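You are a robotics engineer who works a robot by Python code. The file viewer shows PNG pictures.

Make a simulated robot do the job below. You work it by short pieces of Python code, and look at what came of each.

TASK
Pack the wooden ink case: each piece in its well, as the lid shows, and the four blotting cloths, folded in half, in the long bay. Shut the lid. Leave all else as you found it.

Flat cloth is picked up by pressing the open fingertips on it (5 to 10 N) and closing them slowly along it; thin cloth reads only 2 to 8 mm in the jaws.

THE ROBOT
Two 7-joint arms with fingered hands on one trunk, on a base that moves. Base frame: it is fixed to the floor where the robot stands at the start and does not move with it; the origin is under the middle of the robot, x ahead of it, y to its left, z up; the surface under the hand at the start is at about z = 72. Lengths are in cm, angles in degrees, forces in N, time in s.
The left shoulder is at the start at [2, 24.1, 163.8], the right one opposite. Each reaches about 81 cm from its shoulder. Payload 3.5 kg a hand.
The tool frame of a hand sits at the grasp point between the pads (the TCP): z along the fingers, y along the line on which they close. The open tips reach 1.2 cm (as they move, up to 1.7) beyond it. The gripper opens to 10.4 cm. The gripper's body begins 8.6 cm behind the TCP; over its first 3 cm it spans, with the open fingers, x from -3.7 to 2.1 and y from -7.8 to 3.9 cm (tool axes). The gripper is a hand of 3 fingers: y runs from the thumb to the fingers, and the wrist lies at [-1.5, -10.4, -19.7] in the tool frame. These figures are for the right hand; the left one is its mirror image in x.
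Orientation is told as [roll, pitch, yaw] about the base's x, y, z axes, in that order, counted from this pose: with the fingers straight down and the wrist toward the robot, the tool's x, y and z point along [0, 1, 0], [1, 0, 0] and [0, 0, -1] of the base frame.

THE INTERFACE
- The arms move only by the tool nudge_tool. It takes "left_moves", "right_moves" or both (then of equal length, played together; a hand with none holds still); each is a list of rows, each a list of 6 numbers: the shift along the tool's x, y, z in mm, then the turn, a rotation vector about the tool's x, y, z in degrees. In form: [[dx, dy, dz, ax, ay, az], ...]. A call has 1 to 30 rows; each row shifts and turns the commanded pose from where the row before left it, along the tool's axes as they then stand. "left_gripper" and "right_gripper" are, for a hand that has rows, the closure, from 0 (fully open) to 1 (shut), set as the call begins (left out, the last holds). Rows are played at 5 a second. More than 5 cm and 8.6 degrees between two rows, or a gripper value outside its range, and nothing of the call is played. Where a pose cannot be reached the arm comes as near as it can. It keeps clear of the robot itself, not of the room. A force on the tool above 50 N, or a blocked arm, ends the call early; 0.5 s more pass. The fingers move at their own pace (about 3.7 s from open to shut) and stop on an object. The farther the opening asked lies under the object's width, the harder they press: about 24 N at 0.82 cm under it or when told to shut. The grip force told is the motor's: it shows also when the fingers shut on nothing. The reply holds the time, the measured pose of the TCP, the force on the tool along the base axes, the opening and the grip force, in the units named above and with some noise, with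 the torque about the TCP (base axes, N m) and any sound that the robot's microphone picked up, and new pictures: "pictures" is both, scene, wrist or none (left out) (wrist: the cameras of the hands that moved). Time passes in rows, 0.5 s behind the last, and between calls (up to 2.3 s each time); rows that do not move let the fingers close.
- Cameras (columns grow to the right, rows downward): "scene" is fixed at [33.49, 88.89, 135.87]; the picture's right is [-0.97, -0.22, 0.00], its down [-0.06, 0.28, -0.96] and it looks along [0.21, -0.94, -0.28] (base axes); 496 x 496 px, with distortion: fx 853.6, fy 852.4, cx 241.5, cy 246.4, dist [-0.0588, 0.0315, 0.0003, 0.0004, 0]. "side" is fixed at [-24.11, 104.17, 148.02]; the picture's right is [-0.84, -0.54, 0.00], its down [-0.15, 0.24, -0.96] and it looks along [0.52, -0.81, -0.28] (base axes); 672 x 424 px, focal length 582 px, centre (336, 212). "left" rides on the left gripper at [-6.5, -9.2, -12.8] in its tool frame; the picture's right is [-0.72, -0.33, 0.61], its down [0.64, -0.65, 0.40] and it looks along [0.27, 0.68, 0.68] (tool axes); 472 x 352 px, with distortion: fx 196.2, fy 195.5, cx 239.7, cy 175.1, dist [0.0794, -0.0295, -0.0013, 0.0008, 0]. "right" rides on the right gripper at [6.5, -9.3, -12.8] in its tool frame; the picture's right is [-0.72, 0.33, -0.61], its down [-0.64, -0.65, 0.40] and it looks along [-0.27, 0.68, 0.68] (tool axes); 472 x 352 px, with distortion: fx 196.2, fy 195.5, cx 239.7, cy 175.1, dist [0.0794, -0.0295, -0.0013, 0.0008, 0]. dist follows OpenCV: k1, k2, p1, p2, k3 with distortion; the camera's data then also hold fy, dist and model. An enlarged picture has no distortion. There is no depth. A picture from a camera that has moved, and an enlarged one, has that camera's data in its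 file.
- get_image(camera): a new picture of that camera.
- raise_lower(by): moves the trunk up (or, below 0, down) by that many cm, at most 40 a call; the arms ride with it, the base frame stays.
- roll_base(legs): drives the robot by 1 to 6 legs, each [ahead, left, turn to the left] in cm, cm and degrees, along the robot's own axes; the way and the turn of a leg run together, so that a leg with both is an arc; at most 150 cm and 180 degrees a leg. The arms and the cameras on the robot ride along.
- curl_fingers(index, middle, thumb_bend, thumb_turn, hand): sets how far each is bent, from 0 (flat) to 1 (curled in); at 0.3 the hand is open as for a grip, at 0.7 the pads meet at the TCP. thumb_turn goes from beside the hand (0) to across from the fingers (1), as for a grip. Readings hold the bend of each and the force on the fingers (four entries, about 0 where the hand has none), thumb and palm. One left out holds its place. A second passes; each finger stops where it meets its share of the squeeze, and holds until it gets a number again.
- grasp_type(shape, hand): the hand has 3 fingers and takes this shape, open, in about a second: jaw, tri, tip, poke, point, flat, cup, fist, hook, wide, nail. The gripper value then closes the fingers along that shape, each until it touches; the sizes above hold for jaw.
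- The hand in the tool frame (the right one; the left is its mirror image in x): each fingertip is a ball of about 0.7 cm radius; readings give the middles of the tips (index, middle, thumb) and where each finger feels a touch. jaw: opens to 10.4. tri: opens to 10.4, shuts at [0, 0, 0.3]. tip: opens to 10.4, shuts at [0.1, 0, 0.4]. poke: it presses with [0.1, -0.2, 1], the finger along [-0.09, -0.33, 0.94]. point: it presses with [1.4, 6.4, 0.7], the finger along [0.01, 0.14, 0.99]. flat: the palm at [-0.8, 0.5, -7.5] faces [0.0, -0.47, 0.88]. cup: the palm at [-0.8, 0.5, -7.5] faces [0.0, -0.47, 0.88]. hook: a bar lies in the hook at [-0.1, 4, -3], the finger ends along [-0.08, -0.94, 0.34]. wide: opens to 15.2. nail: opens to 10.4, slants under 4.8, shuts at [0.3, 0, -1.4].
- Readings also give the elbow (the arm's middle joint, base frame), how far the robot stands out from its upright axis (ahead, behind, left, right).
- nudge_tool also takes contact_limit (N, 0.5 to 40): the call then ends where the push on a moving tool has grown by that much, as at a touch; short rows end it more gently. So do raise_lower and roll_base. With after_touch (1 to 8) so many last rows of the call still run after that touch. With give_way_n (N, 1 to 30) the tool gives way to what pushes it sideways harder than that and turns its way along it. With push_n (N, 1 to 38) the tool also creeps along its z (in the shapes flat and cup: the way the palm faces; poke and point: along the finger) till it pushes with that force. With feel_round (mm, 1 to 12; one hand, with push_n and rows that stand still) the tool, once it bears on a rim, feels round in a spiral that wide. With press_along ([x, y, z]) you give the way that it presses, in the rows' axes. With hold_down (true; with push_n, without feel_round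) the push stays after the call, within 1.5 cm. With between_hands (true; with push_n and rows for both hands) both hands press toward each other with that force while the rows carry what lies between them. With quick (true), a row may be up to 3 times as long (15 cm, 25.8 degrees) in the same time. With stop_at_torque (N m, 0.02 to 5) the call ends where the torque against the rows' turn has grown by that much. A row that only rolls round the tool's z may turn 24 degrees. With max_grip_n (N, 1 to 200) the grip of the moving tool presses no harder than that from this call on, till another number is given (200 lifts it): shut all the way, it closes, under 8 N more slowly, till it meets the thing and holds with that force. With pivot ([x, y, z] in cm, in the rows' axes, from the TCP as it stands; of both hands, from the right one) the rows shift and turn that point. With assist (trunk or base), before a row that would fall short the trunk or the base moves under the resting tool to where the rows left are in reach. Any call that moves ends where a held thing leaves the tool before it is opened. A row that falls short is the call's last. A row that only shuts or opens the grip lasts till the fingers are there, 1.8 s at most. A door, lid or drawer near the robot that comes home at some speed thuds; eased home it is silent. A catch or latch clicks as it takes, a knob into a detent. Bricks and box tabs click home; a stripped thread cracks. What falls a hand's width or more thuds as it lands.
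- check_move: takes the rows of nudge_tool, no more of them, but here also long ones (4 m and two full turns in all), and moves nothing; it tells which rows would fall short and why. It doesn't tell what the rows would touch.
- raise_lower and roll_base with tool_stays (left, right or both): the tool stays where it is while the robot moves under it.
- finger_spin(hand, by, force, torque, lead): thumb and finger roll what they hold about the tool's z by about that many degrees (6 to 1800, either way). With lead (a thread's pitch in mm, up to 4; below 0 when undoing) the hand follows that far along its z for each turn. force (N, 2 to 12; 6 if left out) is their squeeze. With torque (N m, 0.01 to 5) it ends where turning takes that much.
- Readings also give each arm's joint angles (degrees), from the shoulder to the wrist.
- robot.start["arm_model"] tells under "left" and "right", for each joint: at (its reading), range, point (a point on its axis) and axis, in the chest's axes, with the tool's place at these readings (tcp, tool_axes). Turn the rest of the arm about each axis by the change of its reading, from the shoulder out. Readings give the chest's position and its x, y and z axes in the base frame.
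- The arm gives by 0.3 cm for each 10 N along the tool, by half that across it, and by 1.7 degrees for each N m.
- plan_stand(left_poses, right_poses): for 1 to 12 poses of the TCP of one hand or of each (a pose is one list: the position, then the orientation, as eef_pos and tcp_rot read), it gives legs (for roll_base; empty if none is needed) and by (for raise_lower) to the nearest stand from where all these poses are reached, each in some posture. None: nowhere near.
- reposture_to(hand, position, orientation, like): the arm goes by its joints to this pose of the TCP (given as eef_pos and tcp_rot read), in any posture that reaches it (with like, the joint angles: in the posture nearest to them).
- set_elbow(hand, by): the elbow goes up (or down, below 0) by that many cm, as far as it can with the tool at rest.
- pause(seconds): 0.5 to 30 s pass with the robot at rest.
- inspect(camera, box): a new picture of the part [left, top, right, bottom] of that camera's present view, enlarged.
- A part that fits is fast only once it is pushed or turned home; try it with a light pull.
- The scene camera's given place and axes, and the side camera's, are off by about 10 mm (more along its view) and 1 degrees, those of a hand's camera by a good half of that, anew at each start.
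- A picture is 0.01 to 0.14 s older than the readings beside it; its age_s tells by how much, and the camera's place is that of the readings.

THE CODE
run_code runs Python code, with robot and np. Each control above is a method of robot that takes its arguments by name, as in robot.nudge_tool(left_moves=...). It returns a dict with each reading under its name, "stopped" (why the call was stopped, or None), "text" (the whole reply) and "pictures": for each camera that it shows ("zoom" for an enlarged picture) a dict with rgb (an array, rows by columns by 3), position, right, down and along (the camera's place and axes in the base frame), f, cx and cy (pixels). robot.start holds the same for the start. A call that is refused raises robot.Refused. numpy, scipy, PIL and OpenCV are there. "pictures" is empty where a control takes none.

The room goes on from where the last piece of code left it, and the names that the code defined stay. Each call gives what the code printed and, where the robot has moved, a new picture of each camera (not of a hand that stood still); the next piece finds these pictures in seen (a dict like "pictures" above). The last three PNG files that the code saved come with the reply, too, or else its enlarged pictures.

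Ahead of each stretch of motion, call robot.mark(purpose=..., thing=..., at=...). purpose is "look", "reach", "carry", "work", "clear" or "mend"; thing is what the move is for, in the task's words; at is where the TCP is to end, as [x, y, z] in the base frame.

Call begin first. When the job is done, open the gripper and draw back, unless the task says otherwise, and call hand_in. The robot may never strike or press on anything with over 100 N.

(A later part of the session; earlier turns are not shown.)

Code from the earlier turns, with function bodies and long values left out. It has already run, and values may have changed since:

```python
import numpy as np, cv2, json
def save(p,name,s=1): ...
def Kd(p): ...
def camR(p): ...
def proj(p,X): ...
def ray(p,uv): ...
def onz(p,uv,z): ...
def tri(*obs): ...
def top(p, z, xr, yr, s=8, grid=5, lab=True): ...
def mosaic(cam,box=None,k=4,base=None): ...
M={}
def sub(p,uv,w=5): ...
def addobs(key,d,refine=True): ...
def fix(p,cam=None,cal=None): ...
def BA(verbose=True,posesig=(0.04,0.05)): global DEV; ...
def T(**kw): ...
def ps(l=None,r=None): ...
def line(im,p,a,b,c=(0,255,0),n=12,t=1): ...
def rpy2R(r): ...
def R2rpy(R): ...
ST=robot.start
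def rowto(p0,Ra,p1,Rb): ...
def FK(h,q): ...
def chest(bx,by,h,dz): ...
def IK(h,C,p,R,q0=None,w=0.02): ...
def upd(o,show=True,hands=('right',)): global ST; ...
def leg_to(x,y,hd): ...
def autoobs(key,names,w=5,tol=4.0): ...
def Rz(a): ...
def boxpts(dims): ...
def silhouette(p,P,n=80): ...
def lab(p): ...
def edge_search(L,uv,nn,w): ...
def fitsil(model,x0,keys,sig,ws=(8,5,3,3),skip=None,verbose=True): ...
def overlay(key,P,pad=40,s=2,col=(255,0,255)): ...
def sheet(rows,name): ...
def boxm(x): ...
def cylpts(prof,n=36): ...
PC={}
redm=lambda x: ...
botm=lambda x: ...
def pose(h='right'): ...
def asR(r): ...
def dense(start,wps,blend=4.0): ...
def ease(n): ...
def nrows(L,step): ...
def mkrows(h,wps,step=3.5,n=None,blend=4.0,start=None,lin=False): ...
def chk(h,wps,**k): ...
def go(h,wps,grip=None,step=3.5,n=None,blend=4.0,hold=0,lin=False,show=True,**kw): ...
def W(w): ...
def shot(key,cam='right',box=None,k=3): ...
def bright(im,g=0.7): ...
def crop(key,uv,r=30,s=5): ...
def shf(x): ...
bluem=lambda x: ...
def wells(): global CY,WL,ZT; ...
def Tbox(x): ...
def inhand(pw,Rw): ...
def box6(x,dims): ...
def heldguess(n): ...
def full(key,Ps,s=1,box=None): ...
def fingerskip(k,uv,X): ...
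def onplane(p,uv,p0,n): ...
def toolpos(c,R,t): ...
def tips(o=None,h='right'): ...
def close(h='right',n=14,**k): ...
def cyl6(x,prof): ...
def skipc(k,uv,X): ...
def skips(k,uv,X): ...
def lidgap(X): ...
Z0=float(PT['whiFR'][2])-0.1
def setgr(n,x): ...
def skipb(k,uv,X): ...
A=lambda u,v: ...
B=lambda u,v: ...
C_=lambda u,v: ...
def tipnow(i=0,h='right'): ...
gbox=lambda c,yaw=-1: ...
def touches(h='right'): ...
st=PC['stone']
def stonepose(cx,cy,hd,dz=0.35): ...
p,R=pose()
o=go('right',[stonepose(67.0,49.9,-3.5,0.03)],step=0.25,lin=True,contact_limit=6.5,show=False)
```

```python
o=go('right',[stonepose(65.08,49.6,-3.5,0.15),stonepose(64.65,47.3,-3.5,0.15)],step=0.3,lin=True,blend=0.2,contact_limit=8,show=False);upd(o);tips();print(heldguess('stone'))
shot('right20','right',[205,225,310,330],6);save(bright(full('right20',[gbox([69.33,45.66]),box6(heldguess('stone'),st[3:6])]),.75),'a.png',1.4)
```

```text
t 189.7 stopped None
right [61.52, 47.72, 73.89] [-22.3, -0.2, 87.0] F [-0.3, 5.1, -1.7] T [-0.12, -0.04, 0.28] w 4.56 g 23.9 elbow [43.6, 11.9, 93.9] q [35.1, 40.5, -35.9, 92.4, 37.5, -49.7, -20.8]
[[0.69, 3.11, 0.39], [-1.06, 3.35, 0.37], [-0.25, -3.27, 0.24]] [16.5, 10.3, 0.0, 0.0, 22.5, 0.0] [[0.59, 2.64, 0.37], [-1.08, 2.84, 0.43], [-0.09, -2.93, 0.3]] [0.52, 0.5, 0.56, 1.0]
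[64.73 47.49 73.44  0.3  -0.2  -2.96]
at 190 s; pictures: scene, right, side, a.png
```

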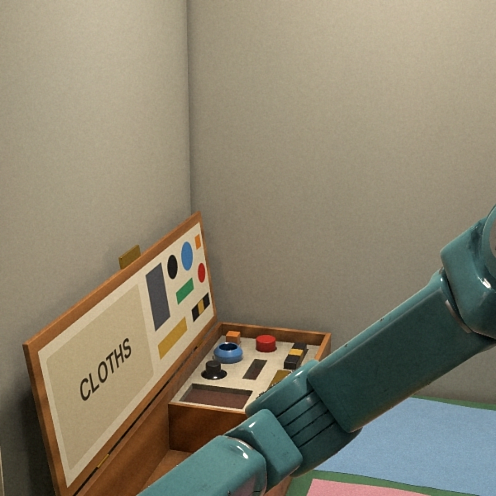

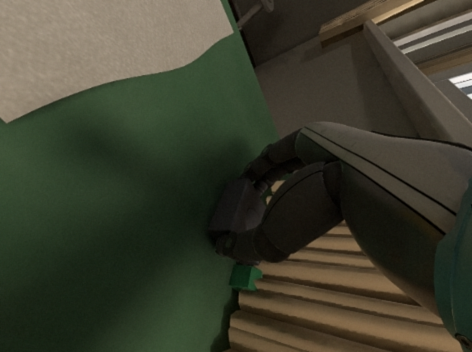

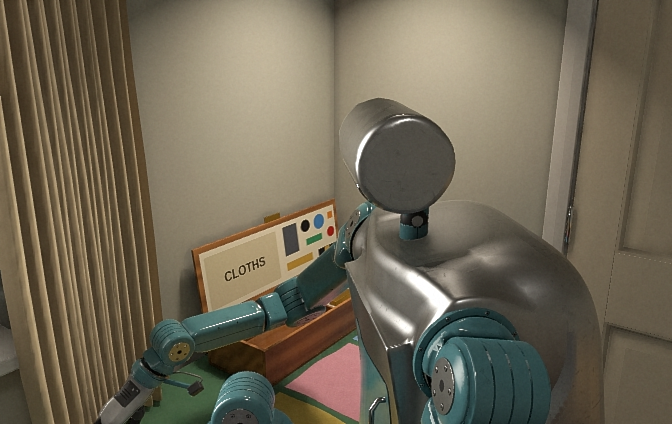

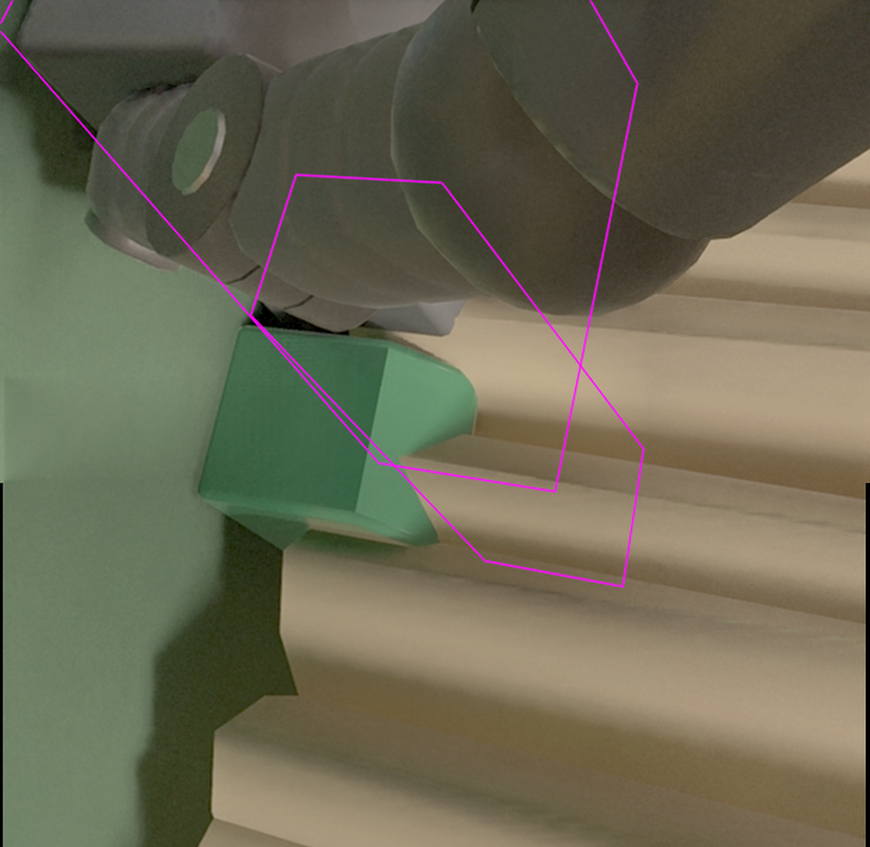

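```python
shot('side21','side',[0,200,200,424],4);shot('left21','left',[250,0,472,120],4);shot('right21','right',None,2.5)
old=robot.start['pictures']['side'];p1_=M['side21']
Hm=Kd(p1_)[0]@np.linalg.inv(Kd(old)[0]);oldw=cv2.warpPerspective(old['rgb'],Hm,p1_['rgb'].shape[1::-1],flags=cv2.INTER_CUBIC)
sheet([[bright(oldw),bright(p1_['rgb'])]],'a.png')
save(bright(M['right21']['rgb']),'b.png')
save(np.vstack([top(fix(M[k]),73.2,(62,74),(26,68),24,grid=1) for k in ('right1','right21','left21')]),'c.png')
```

```text
at 190 s; pictures: a.png, b.png, c.png
```

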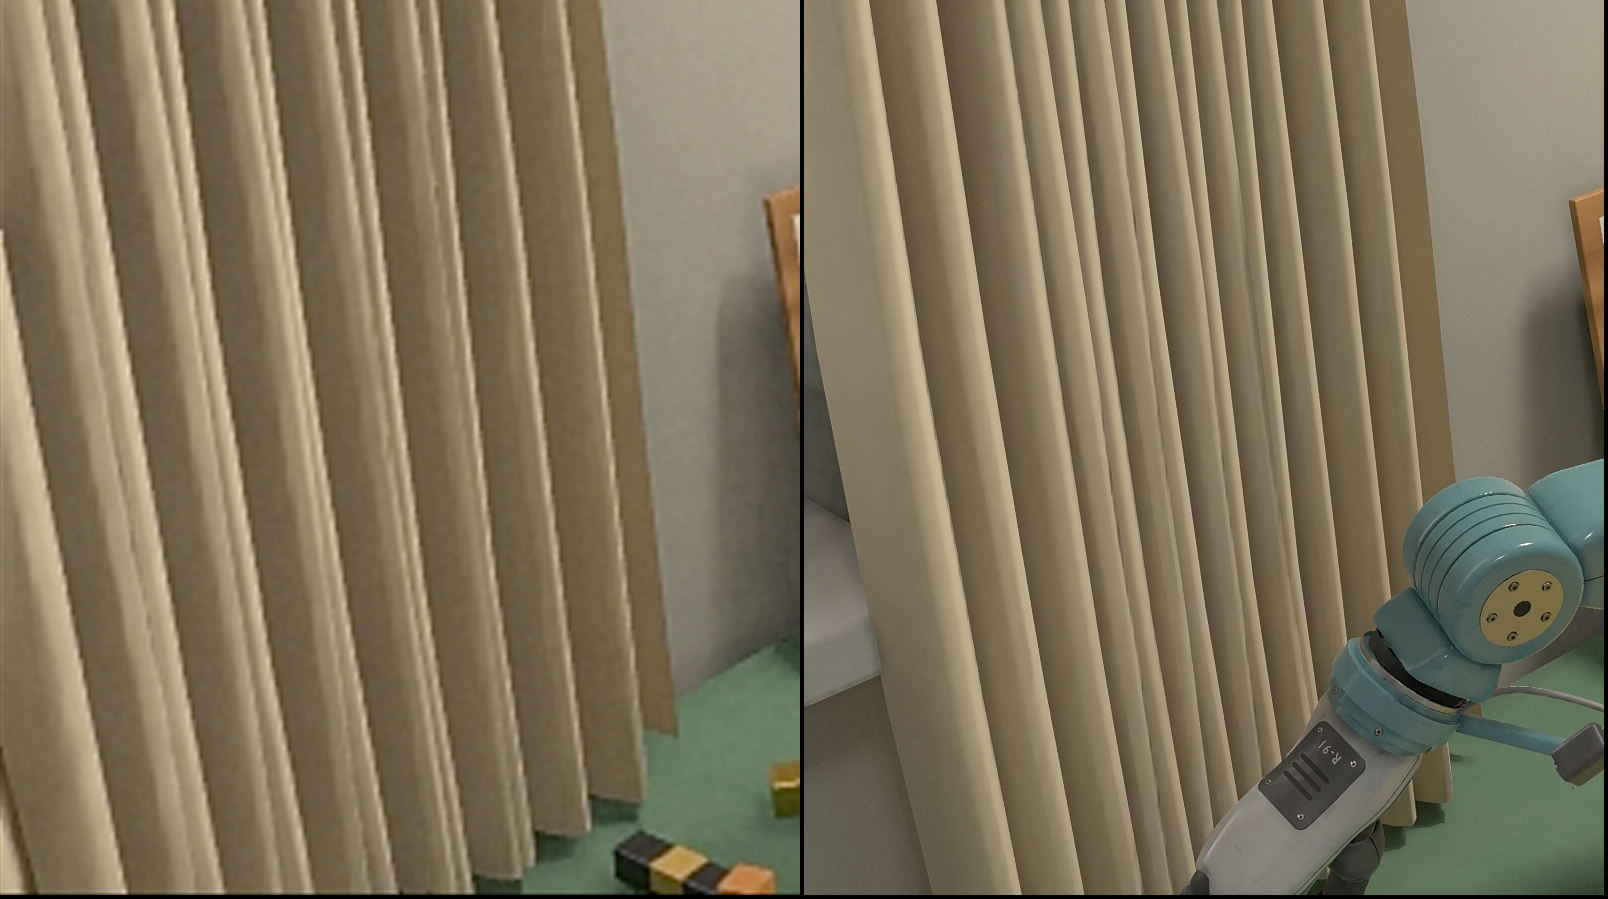

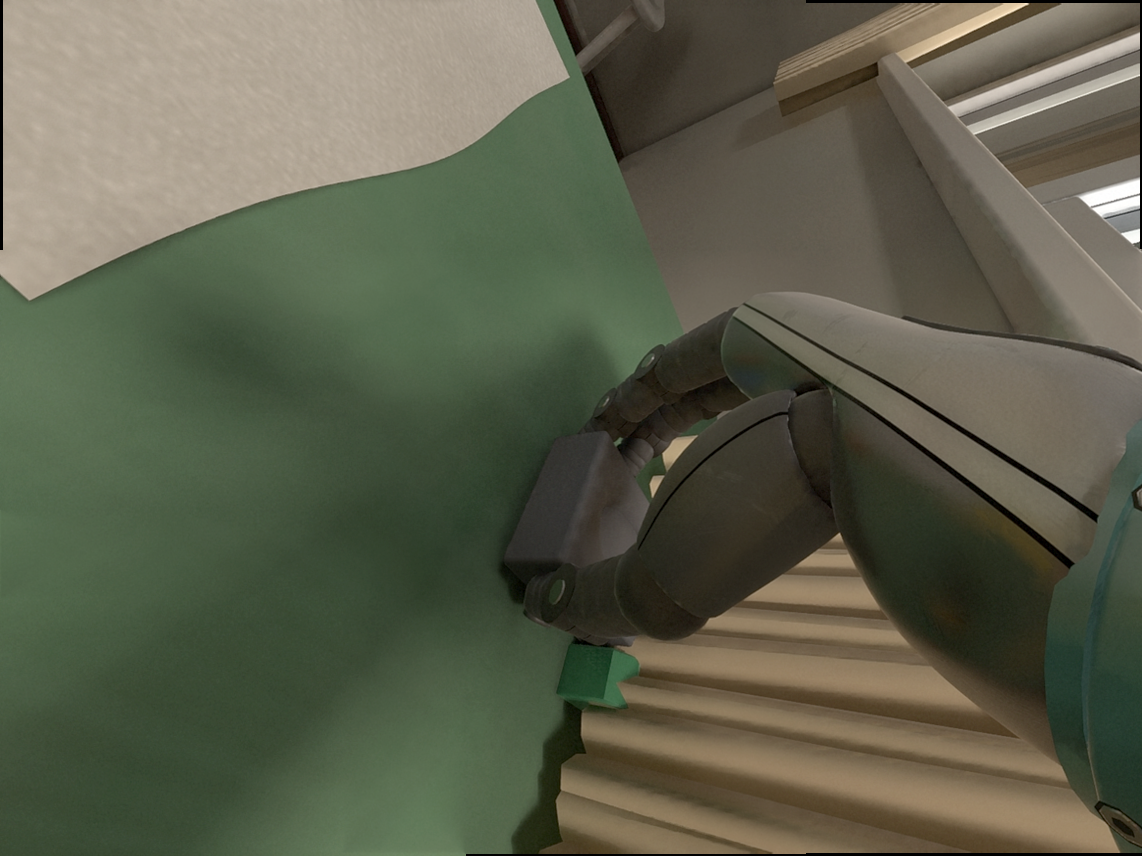

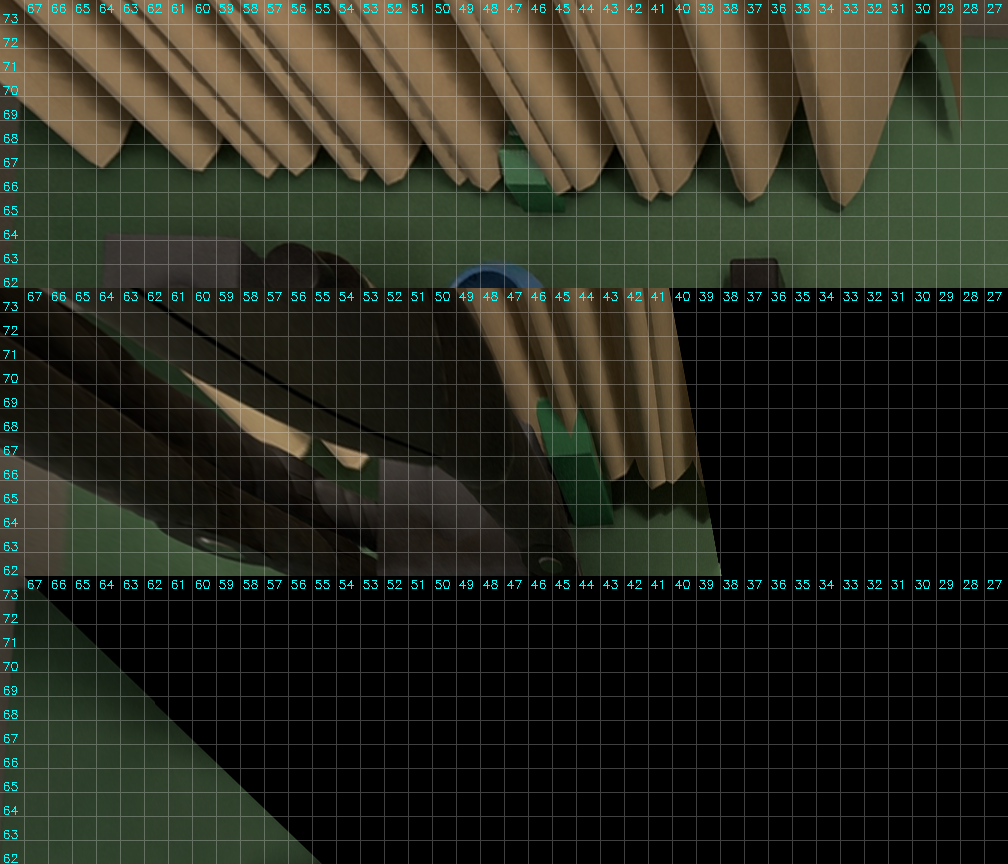

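```python
p=fix(M['right20']);q=lambda u,v:(u/1.4,v/1.4)
def meas_green(p,bl,br,side):
    a=onz(p,bl,Z0+.05);b=onz(p,br,Z0+.05);c=onz(p,side,Z0+.05)
    print('BL',a,'BR',b,'w %.2f'%np.linalg.norm(a-b),'heading from end %.1f'%np.degrees(np.arctan2(-(a-b)[0],(a-b)[1])),'from side %.1f'%np.degrees(np.arctan2((c-b)[1],(c-b)[0])))
meas_green(p,q(241,327),q(198,493),q(283,549))
print('stone top corner',onz(p,q(452,336),74.4))
save(np.vstack([top(fix(M[k]),72.1,(62,70),(40,50),70,grid=1) for k in ('right20',)]),'c.png')
```

```text
BL [65.64 44.63 72.1 ] BR [65.8  42.91 72.1 ] w 1.72 heading from end 5.2 from side 4.0
stone top corner [66.24 45.02 74.4 ]
at 190 s; pictures: c.png
```

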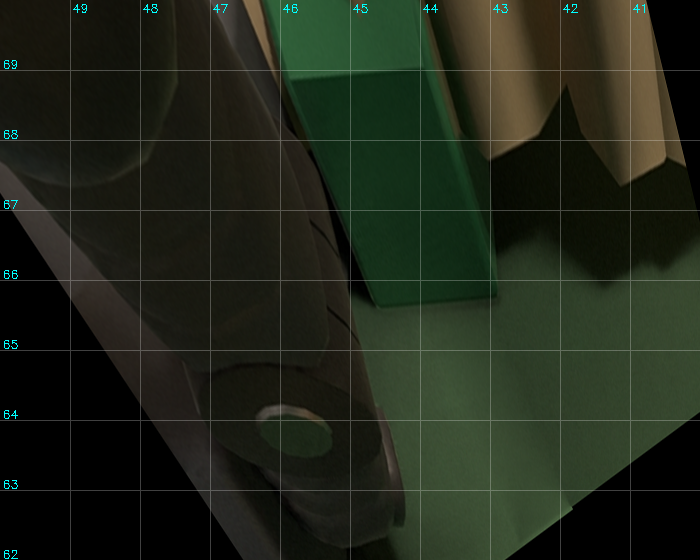

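```python
robot.mark(purpose='mend',thing='inkstone',at=stonepose(57.5,57,-3.5,0.05)[0].tolist())
o=go('right',[stonepose(62.6,47.45,-3.5,0.15)],step=0.5,lin=True,contact_limit=10,show=False);upd(o)
shot('right20','right',[205,225,330,340],6);save(bright(M['right20']['rgb'],.6),'a.png',1.2)
save(top(fix(M['right20']),72.1,(62,70),(40,50),70,grid=1),'c.png')
```

```text
t 191.2 stopped None
right [59.46, 47.63, 73.86] [-22.2, 0.4, 86.4] F [1.9, 4.8, -1.8] T [-0.13, 0.02, 0.29] w 4.56 g 24.0 elbow [42.9, 11.5, 93.4] q [32.9, 40.2, -35.7, 96.9, 33.5, -52.4, -16.6]
at 191 s; pictures: scene, right, side, a.png, c.png
```

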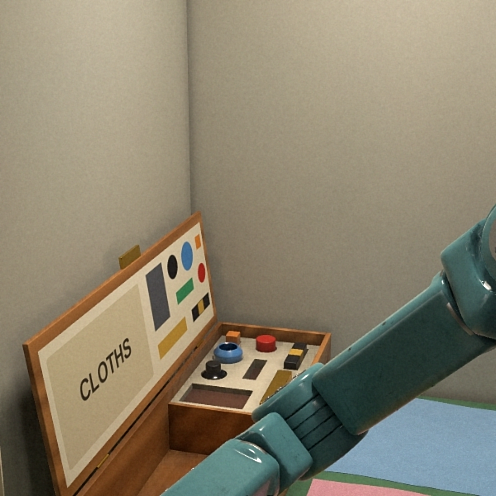

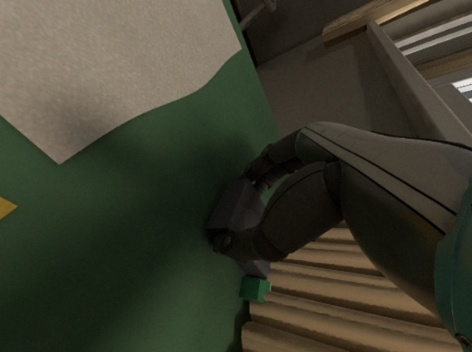

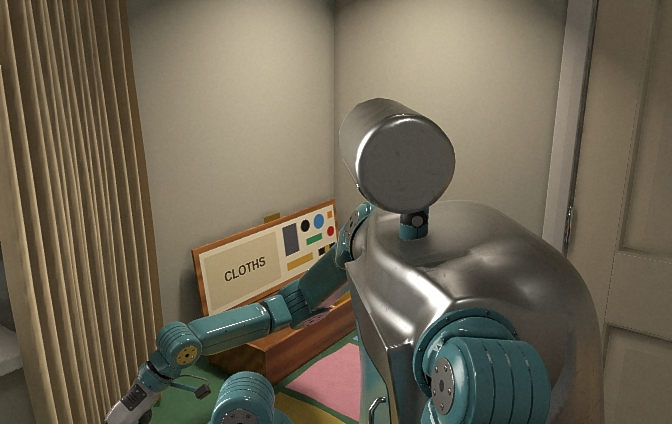

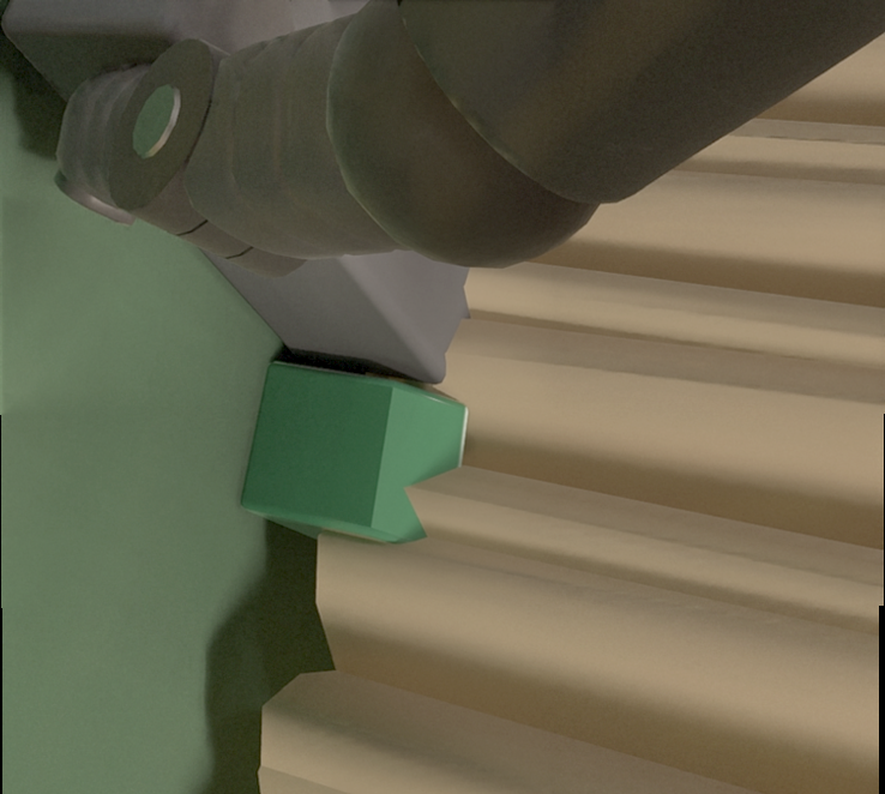

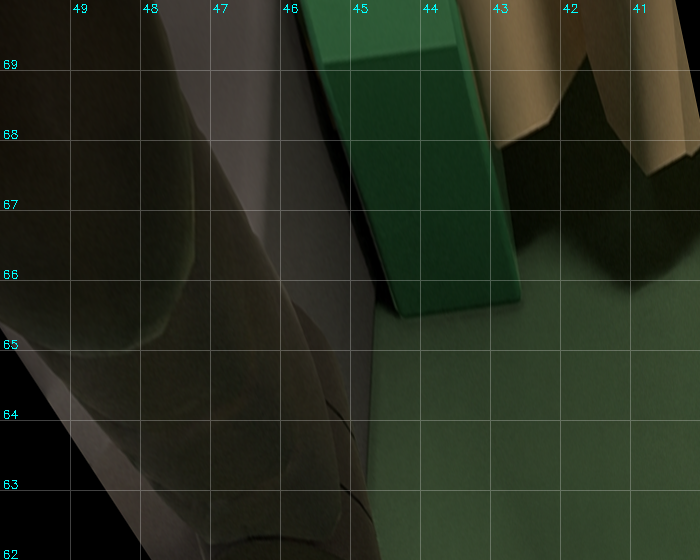

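```python
o=go('right',[stonepose(62.2,48.4,-3.5,0.25),stonepose(59.5,50.5,-3.5,0.4),stonepose(58,58.5,-3.5,0.4),stonepose(58,59,-3.5,0.02)],step=1.6,blend=1)
p,R=pose()
robot.mark(purpose='clear',thing='inkstone',at=(p+[0,0,7]).tolist())
o=robot.nudge_tool(right_moves=[[0]*6]*3+mkrows('right',[(p+[-1,-1,7.5],R)],step=2.2),right_gripper=W(6.6));upd(o)
shot('side21','side',[0,200,200,424],4);shot('right21','right',None,2.5)
save(bright(M['right21']['rgb']),'b.png');save(bright(M['side21']['rgb']),'a.png')
```

```text
t 193.8 stopped None
right [54.86, 59.2, 73.7] [-22.1, 0.0, 85.8] F [-0.2, 0.3, -0.4] T [-0.21, -0.02, -0.07] w 4.56 g 24.4 elbow [40.9, 22.2, 91.4] q [42.1, 20.7, -41.6, 84.8, 20.3, -57.4, -11.3]
t 197.0 stopped None
right [53.85, 58.17, 81.16] [-22.1, -0.1, 85.9] F [0.0, 0.6, 0.1] T [-0.1, 0.0, -0.02] w 6.7 g 0.1 elbow [42.5, 21.5, 92.7] q [44.7, 23.8, -39.2, 98.3, 23.4, -70.8, -9.2]
at 197 s; pictures: scene, right, side, b.png, a.png
```

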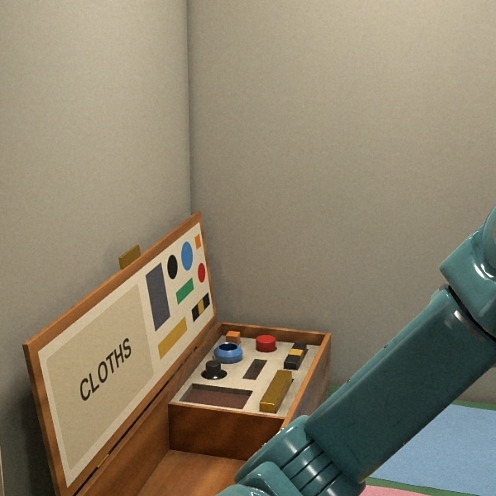

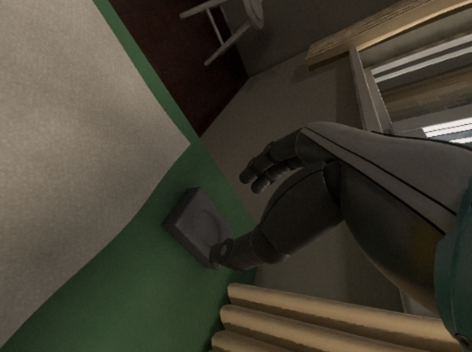

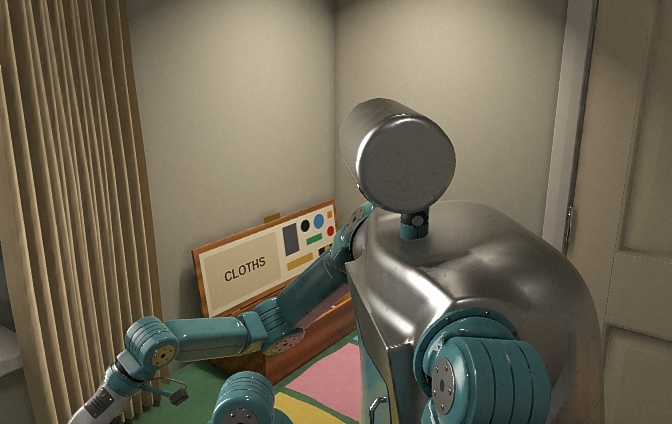

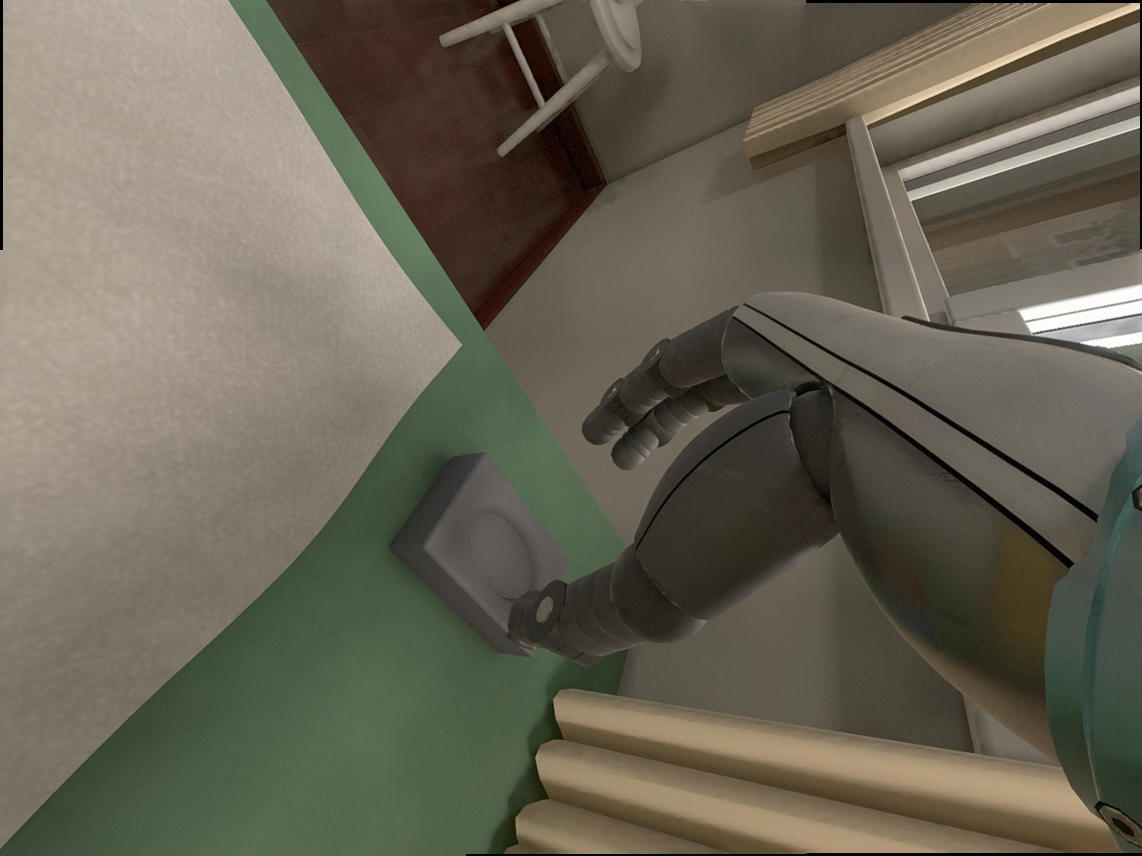

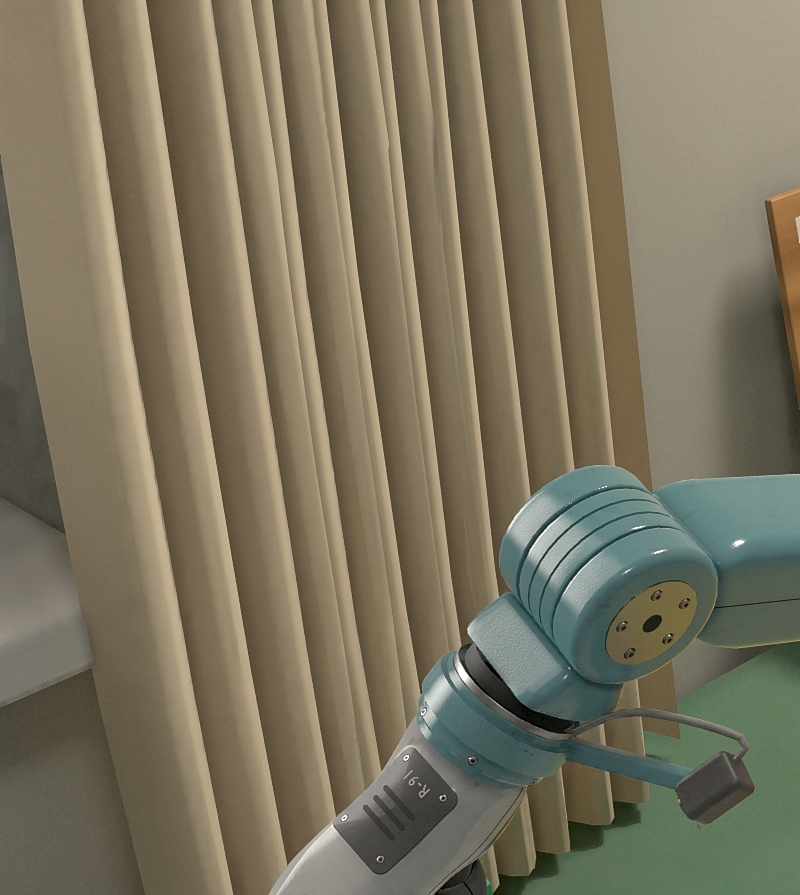

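```python
save(np.vstack([top(fix(M[k]),73.1,(62,74),(36,68),30,grid=1) for k in ('left1','right14','right21')]),'c.png')
PC['stone']=fitsil(boxm,[58,59,-3.5,8.88,5.48,2.36],['right21'],[.5,.5,4,.01,.01,.01],ws=(14,8,4,3),skip=lambda k,uv,X: uv[0]>500 and uv[1]>575)
```

```text
[57.97 58.9  -3.93  8.88  5.48  2.36] n [61] med 0.13
at 197 s; pictures: c.png
```

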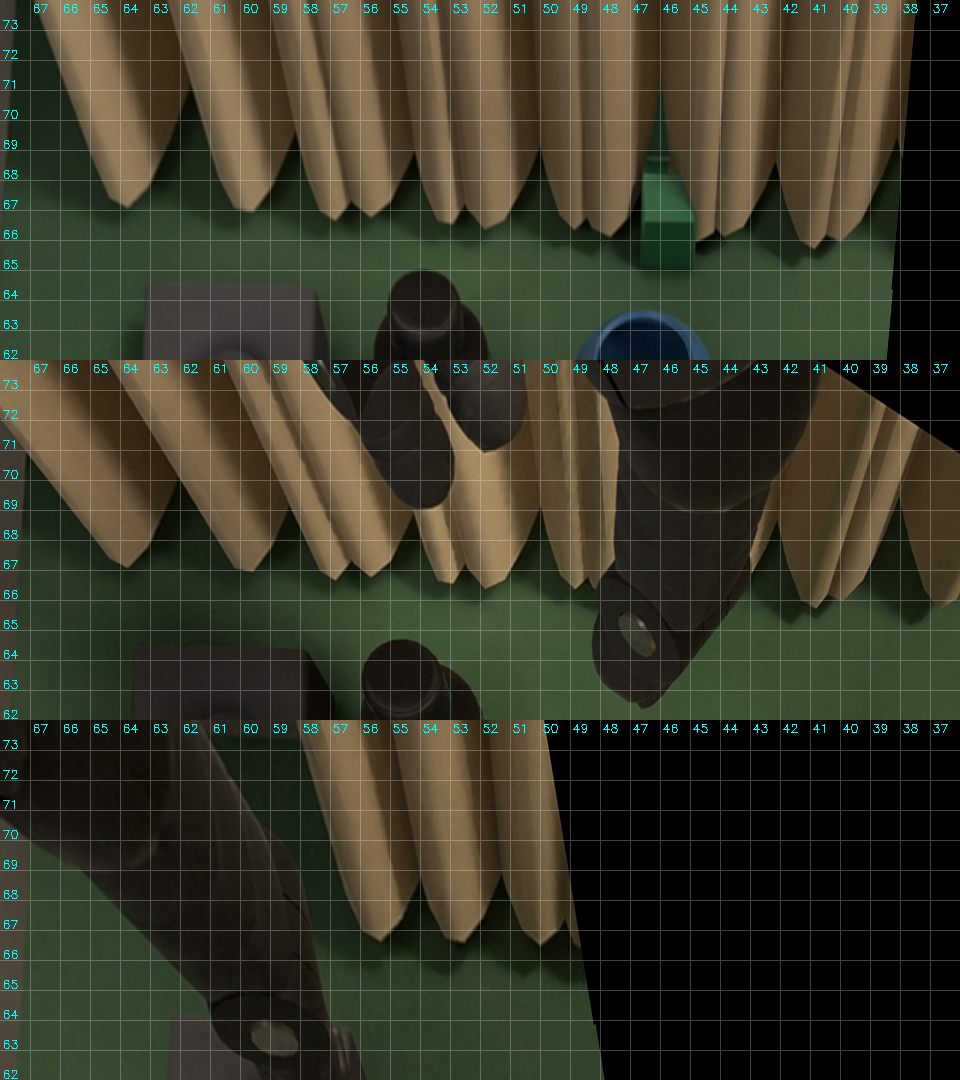

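```python
Rc=rpy2R([-33,0,86.5]);mt=np.array(ST['right_fingertips'][1])
robot.mark(purpose='mend',thing='curtain',at=toolpos([66.9,59,80],Rc,mt).tolist())
o=go('right',[(toolpos([65.2,53.9,80],Rc,mt),Rc)],step=3)
o=go('right',[(toolpos([66.7,53.95,80],Rc,mt),Rc)],step=0.25,lin=True,contact_limit=3,show=False);upd(o)
tp,tR=pose();print(tipnow(1),[None if t is None else (tp+tR@t).round(2) for t in ST.get('right_touch') or []])
p,R=pose()
o=go('right',[(p+[0.28,4.9,0],R)],step=0.45,lin=True,contact_limit=8,show=False);upd(o)
tp,tR=pose();print(tipnow(1),[None if t is None else (tp+tR@t).round(2) for t in ST.get('right_touch') or []])
shot('right22','right',None,2.5);shot('side22','side',[0,200,200,424],4)
save(bright(M['right22']['rgb']),'b.png');save(bright(M['side22']['rgb']),'a.png')
save(top(fix(M['right22']),73.1,(62,74),(36,68),30,grid=1),'c.png')
```

```text
t 198.8 stopped None
right [63.84, 49.85, 79.73] [-32.9, 0.0, 86.4] F [-0.2, 1.3, 0.2] T [-0.21, -0.02, -0.1] w 6.7 g 0.0 elbow [44.3, 13.8, 94.3] q [39.2, 38.2, -35.2, 97.2, 26.0, -56.3, -18.5]
t 201.0 stopped stopped in row 7 (right hand): the force on the tool changed by as much as was asked; the commanded pose now lies on the row's line, as far along as the tool got
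right [65.17, 50.01, 79.75] [-32.9, 0.0, 86.5] F [-2.1, 1.2, -0.1] T [-0.29, -0.01, -0.02] w 6.66 g 0.1 elbow [44.7, 14.3, 94.6] q [40.9, 38.1, -35.3, 94.0, 27.9, -54.9, -20.6]
[66.5  53.97 79.99] [None, array([66.85, 53.97, 80.  ]), None]
t 203.6 stopped None
right [65.49, 54.98, 79.84] [-33.0, 0.0, 86.5] F [-1.3, 0.7, 0.4] T [-0.19, -0.07, -0.08] w 6.7 g 0.0 elbow [44.7, 19.4, 94.6] q [47.3, 30.0, -38.0, 84.7, 25.1, -55.1, -21.6]
[66.88 58.96 80.11] [None, array([67.28, 59.89, 80.48]), None]
at 204 s; pictures: scene, right, side, b.png, a.png, c.png
```

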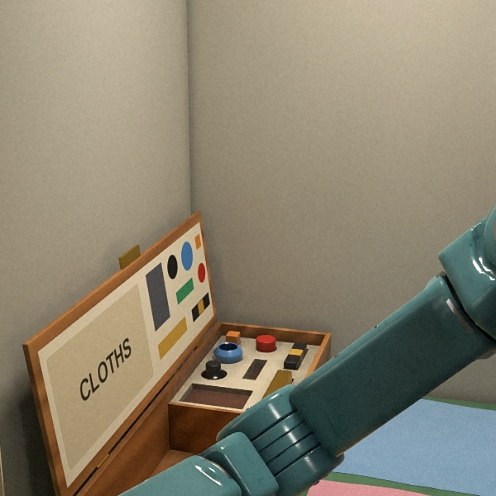

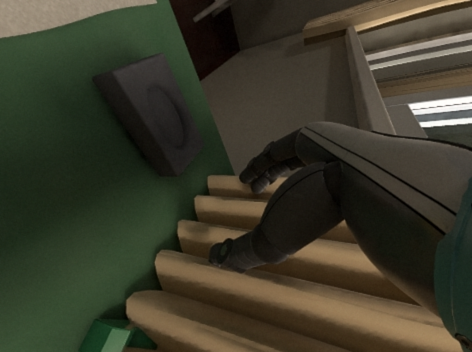

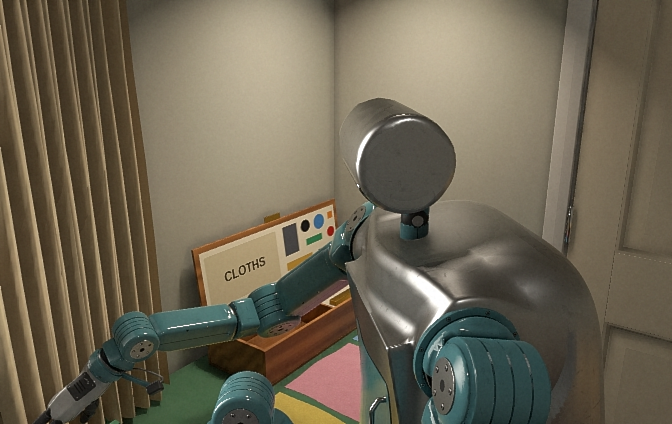

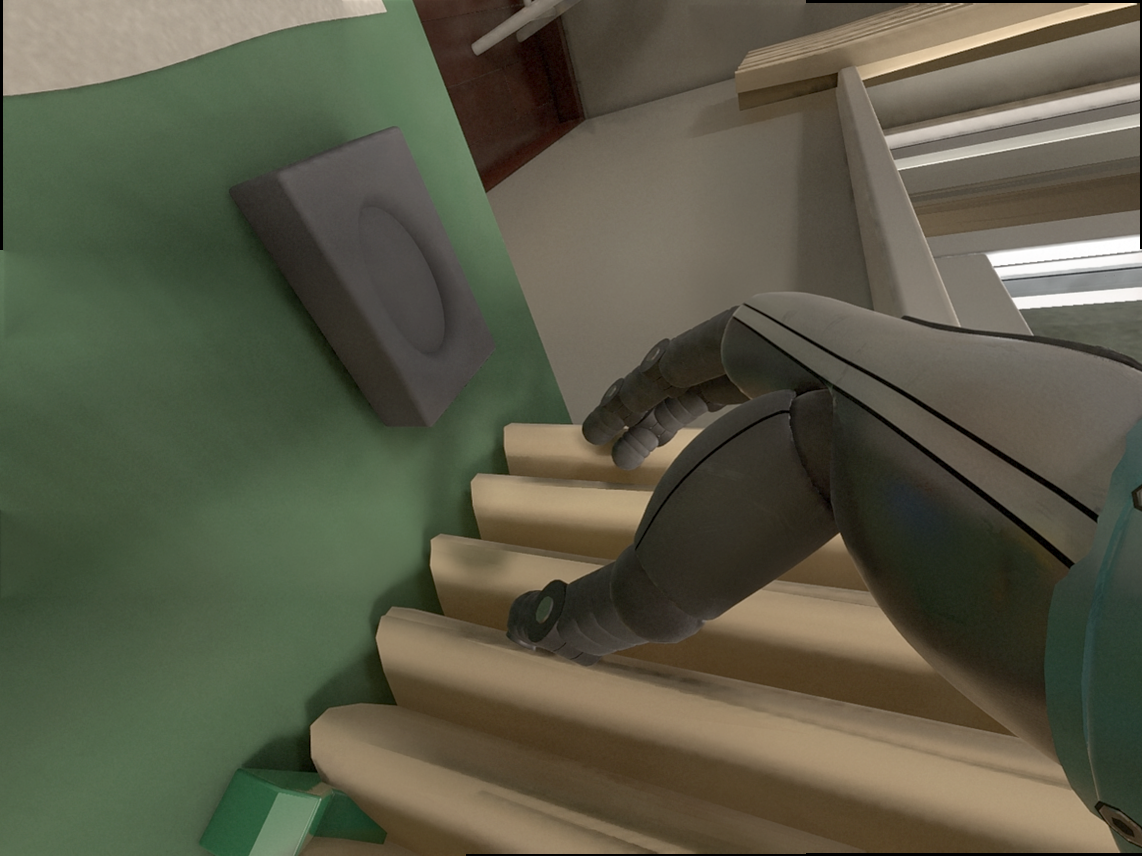

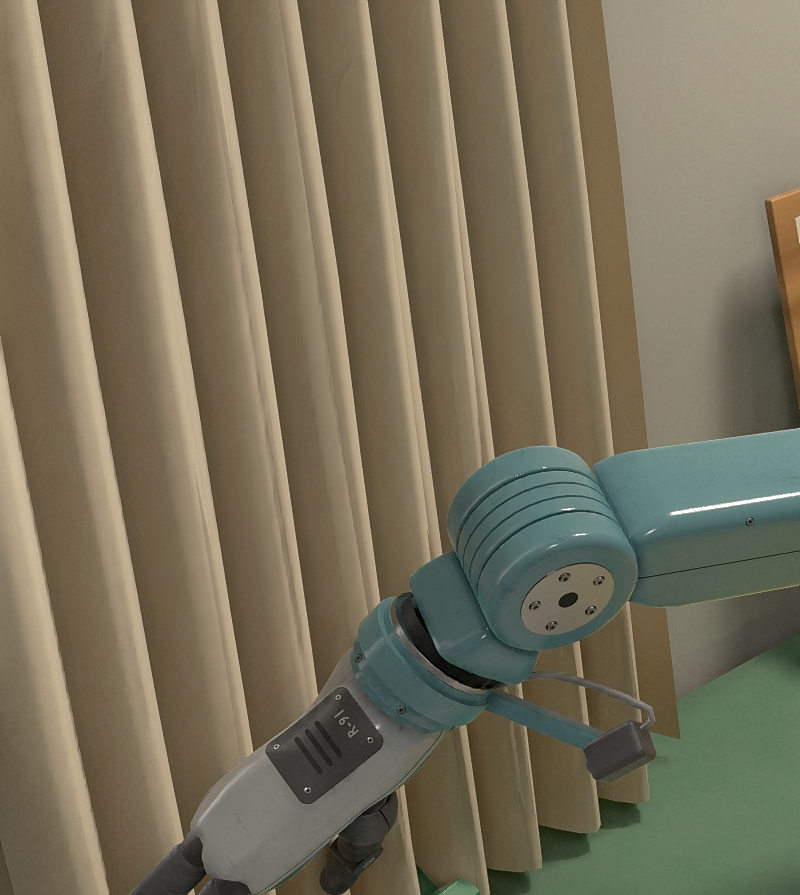

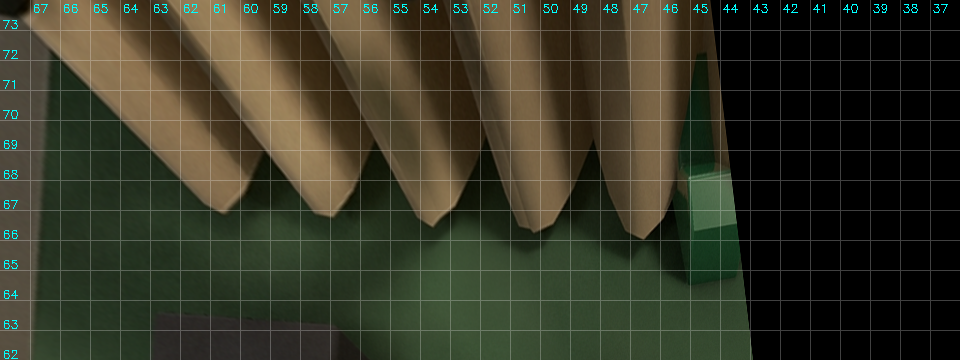

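```python
Rq=rpy2R([0,-27,0]);p,R=pose()
robot.mark(purpose='reach',thing='green brush rest',at=[61.5,43.5,73.2])
wps=[(p+[-3.5,-0.5,0.5],R),([56.5,43.5,78.5],Rq)]
o=go('right',wps,step=3.5,blend=2)
o=robot.grasp_type(shape='point',hand='right');upd(o);tips()
tipv=np.array([1.39,6.21,0.06])
o=go('right',[(toolpos([64.3,44.9,76.3],Rq,tipv),Rq)],step=2);print(tipnow())
shot('right23','right',[150,100,290,250],6);save(bright(M['right23']['rgb'],.55),'a.png')
save(np.vstack([top(fix(M['right23']),z_,(63,72),(38,52),60,grid=1) for z_ in (72.1,73.2)]),'c.png')
```

```text
t 207.1 stopped None
right [56.51, 43.49, 78.45] [0.0, -27.0, 0.0] F [0.0, 0.8, 0.1] T [-0.13, 0.01, -0.09] w 6.66 g 0.0 elbow [29.1, 16.2, 85.3] q [13.7, 12.6, -25.4, 110.8, -45.9, -82.6, 65.6]
t 208.7 stopped None
right [56.52, 43.51, 78.45] [-0.2, -27.0, 0.1] F [-0.1, 0.8, 0.1] T [-0.13, 0.0, -0.08] w 0.0 g 0.1 elbow [29.1, 16.3, 85.3] q [13.7, 12.5, -25.5, 110.8, -45.9, -82.6, 65.5]
[[1.37, 6.69, -0.2], [-1.0, -0.8, -5.11], [1.84, 3.37, -2.81]] [0.0, 0.1, 0.1, 0.0, 0.0, 0.0] None [0.25, 0.96, 0.97, 0.59]
t 210.2 stopped None
right [58.74, 43.52, 73.59] [-0.1, -27.0, 0.0] F [-0.5, 1.1, 0.5] T [-0.14, -0.01, -0.14] w 9.59 g 0.1 elbow [29.5, 16.3, 85.4] q [14.3, 12.8, -24.4, 99.6, -46.6, -74.4, 72.7]
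[64.39 44.9  76.5 ]
at 210 s; pictures: scene, right, side, a.png, c.png
```

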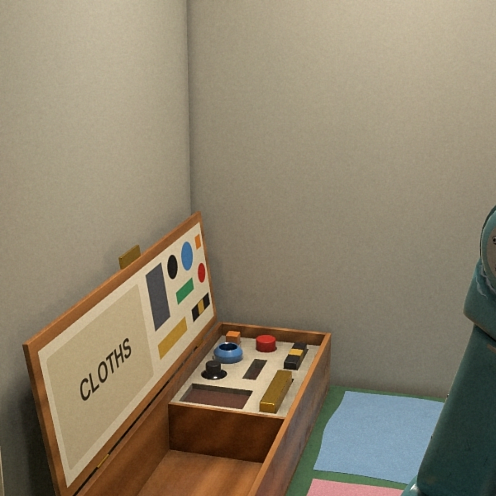

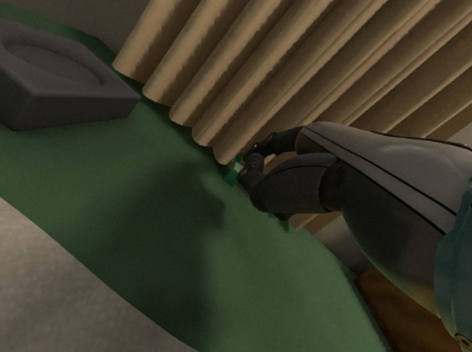

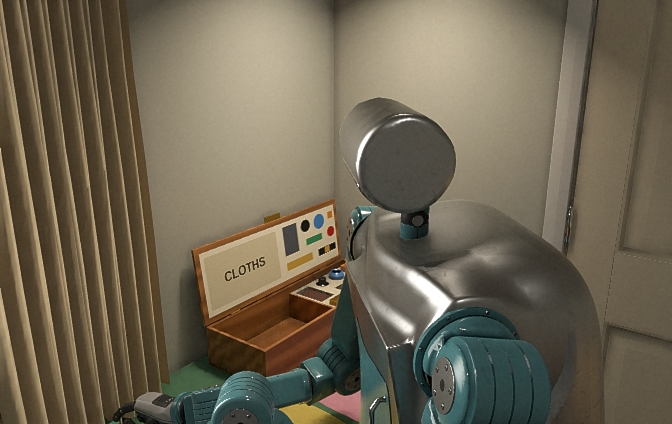

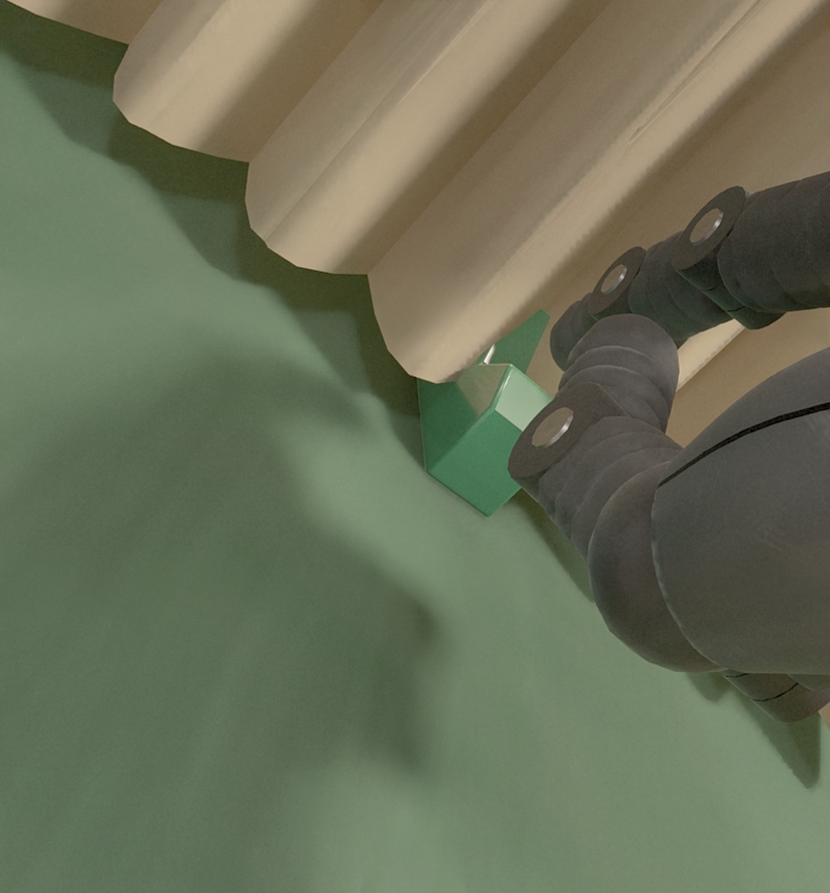

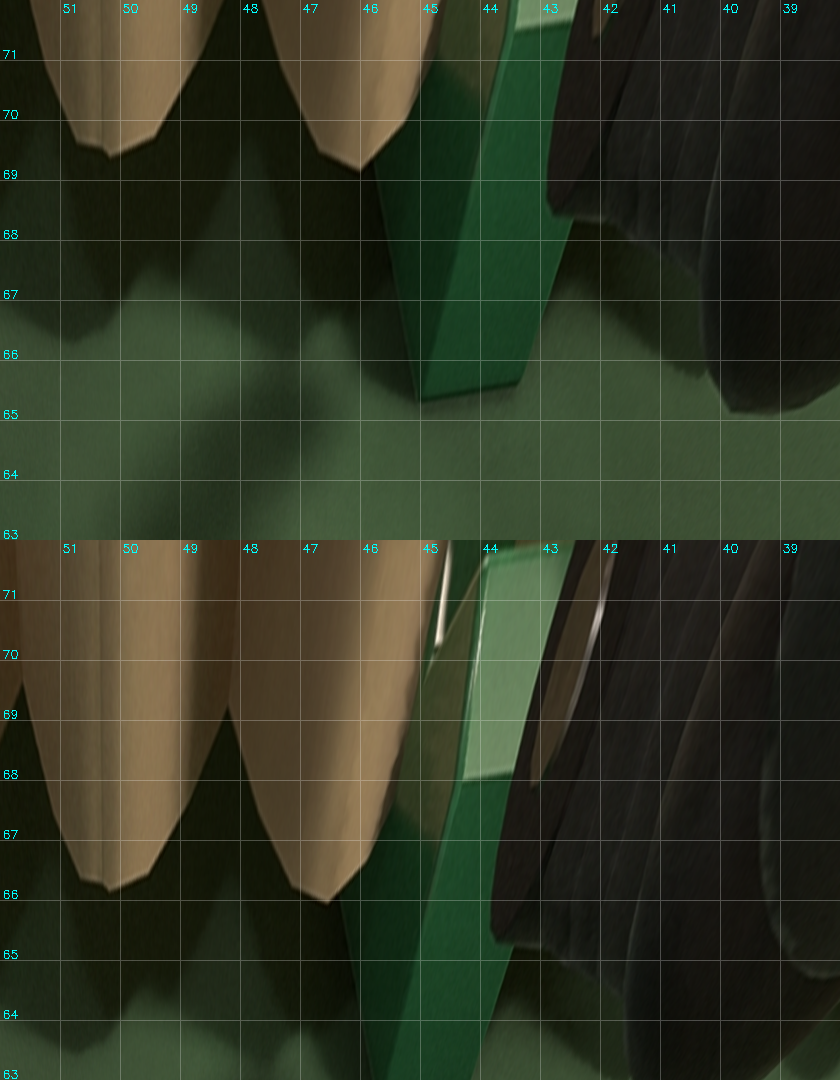

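```python
o=go('right',[(toolpos([65.6,44.85,75.9],Rq,tipv),Rq),(toolpos([67.7,44.85,75.9],Rq,tipv),Rq)],step=0.3,lin=True,blend=.3,contact_limit=3,show=False);upd(o);touches()
p,R=pose()
o=go('right',[(p+[-0.05,0,-1.6],R)],step=0.15,lin=True,contact_limit=4,show=False);upd(o);touches()
shot('right23','right',[170,110,290,230],6);save(bright(M['right23']['rgb'],.55),'a.png')
```

```text
t 213.3 stopped stopped in row 12 (right hand): the force on the tool changed by as much as was asked; the commanded pose now lies on the row's line, as far along as the tool got
right [61.69, 43.42, 73.1] [0.3, -27.0, -0.1] F [-3.0, 1.2, 0.5] T [-0.14, -0.03, -0.08] w 0.0 g 0.1 elbow [31.0, 16.8, 85.8] q [17.0, 14.0, -22.2, 95.0, -44.0, -70.6, 73.1]
touch [array([67.7 , 44.75, 75.62]), None, None] tip [67.28 44.78 75.88] [3.4, 0.0, 0.0, 0.0, 0.0, 0.0] mean None
t 214.8 stopped stopped in row 5 (right hand): the force on the tool changed by as much as was asked; the commanded pose now lies on the row's line, as far along as the tool got
right [61.66, 43.51, 72.85] [0.5, -27.4, -0.1] F [-3.8, 0.7, 1.6] T [-0.12, -0.18, -0.13] w 9.59 g 0.1 elbow [30.9, 16.8, 85.7] q [16.9, 13.8, -22.4, 94.3, -44.9, -69.9, 74.0]
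touch [array([67.83, 44.8 , 75.64]), None, None] tip [67.33 44.82 75.84] [5.9, 0.1, 0.0, 0.1, 0.1, 0.0] mean None
at 215 s; pictures: scene, right, side, a.png
```

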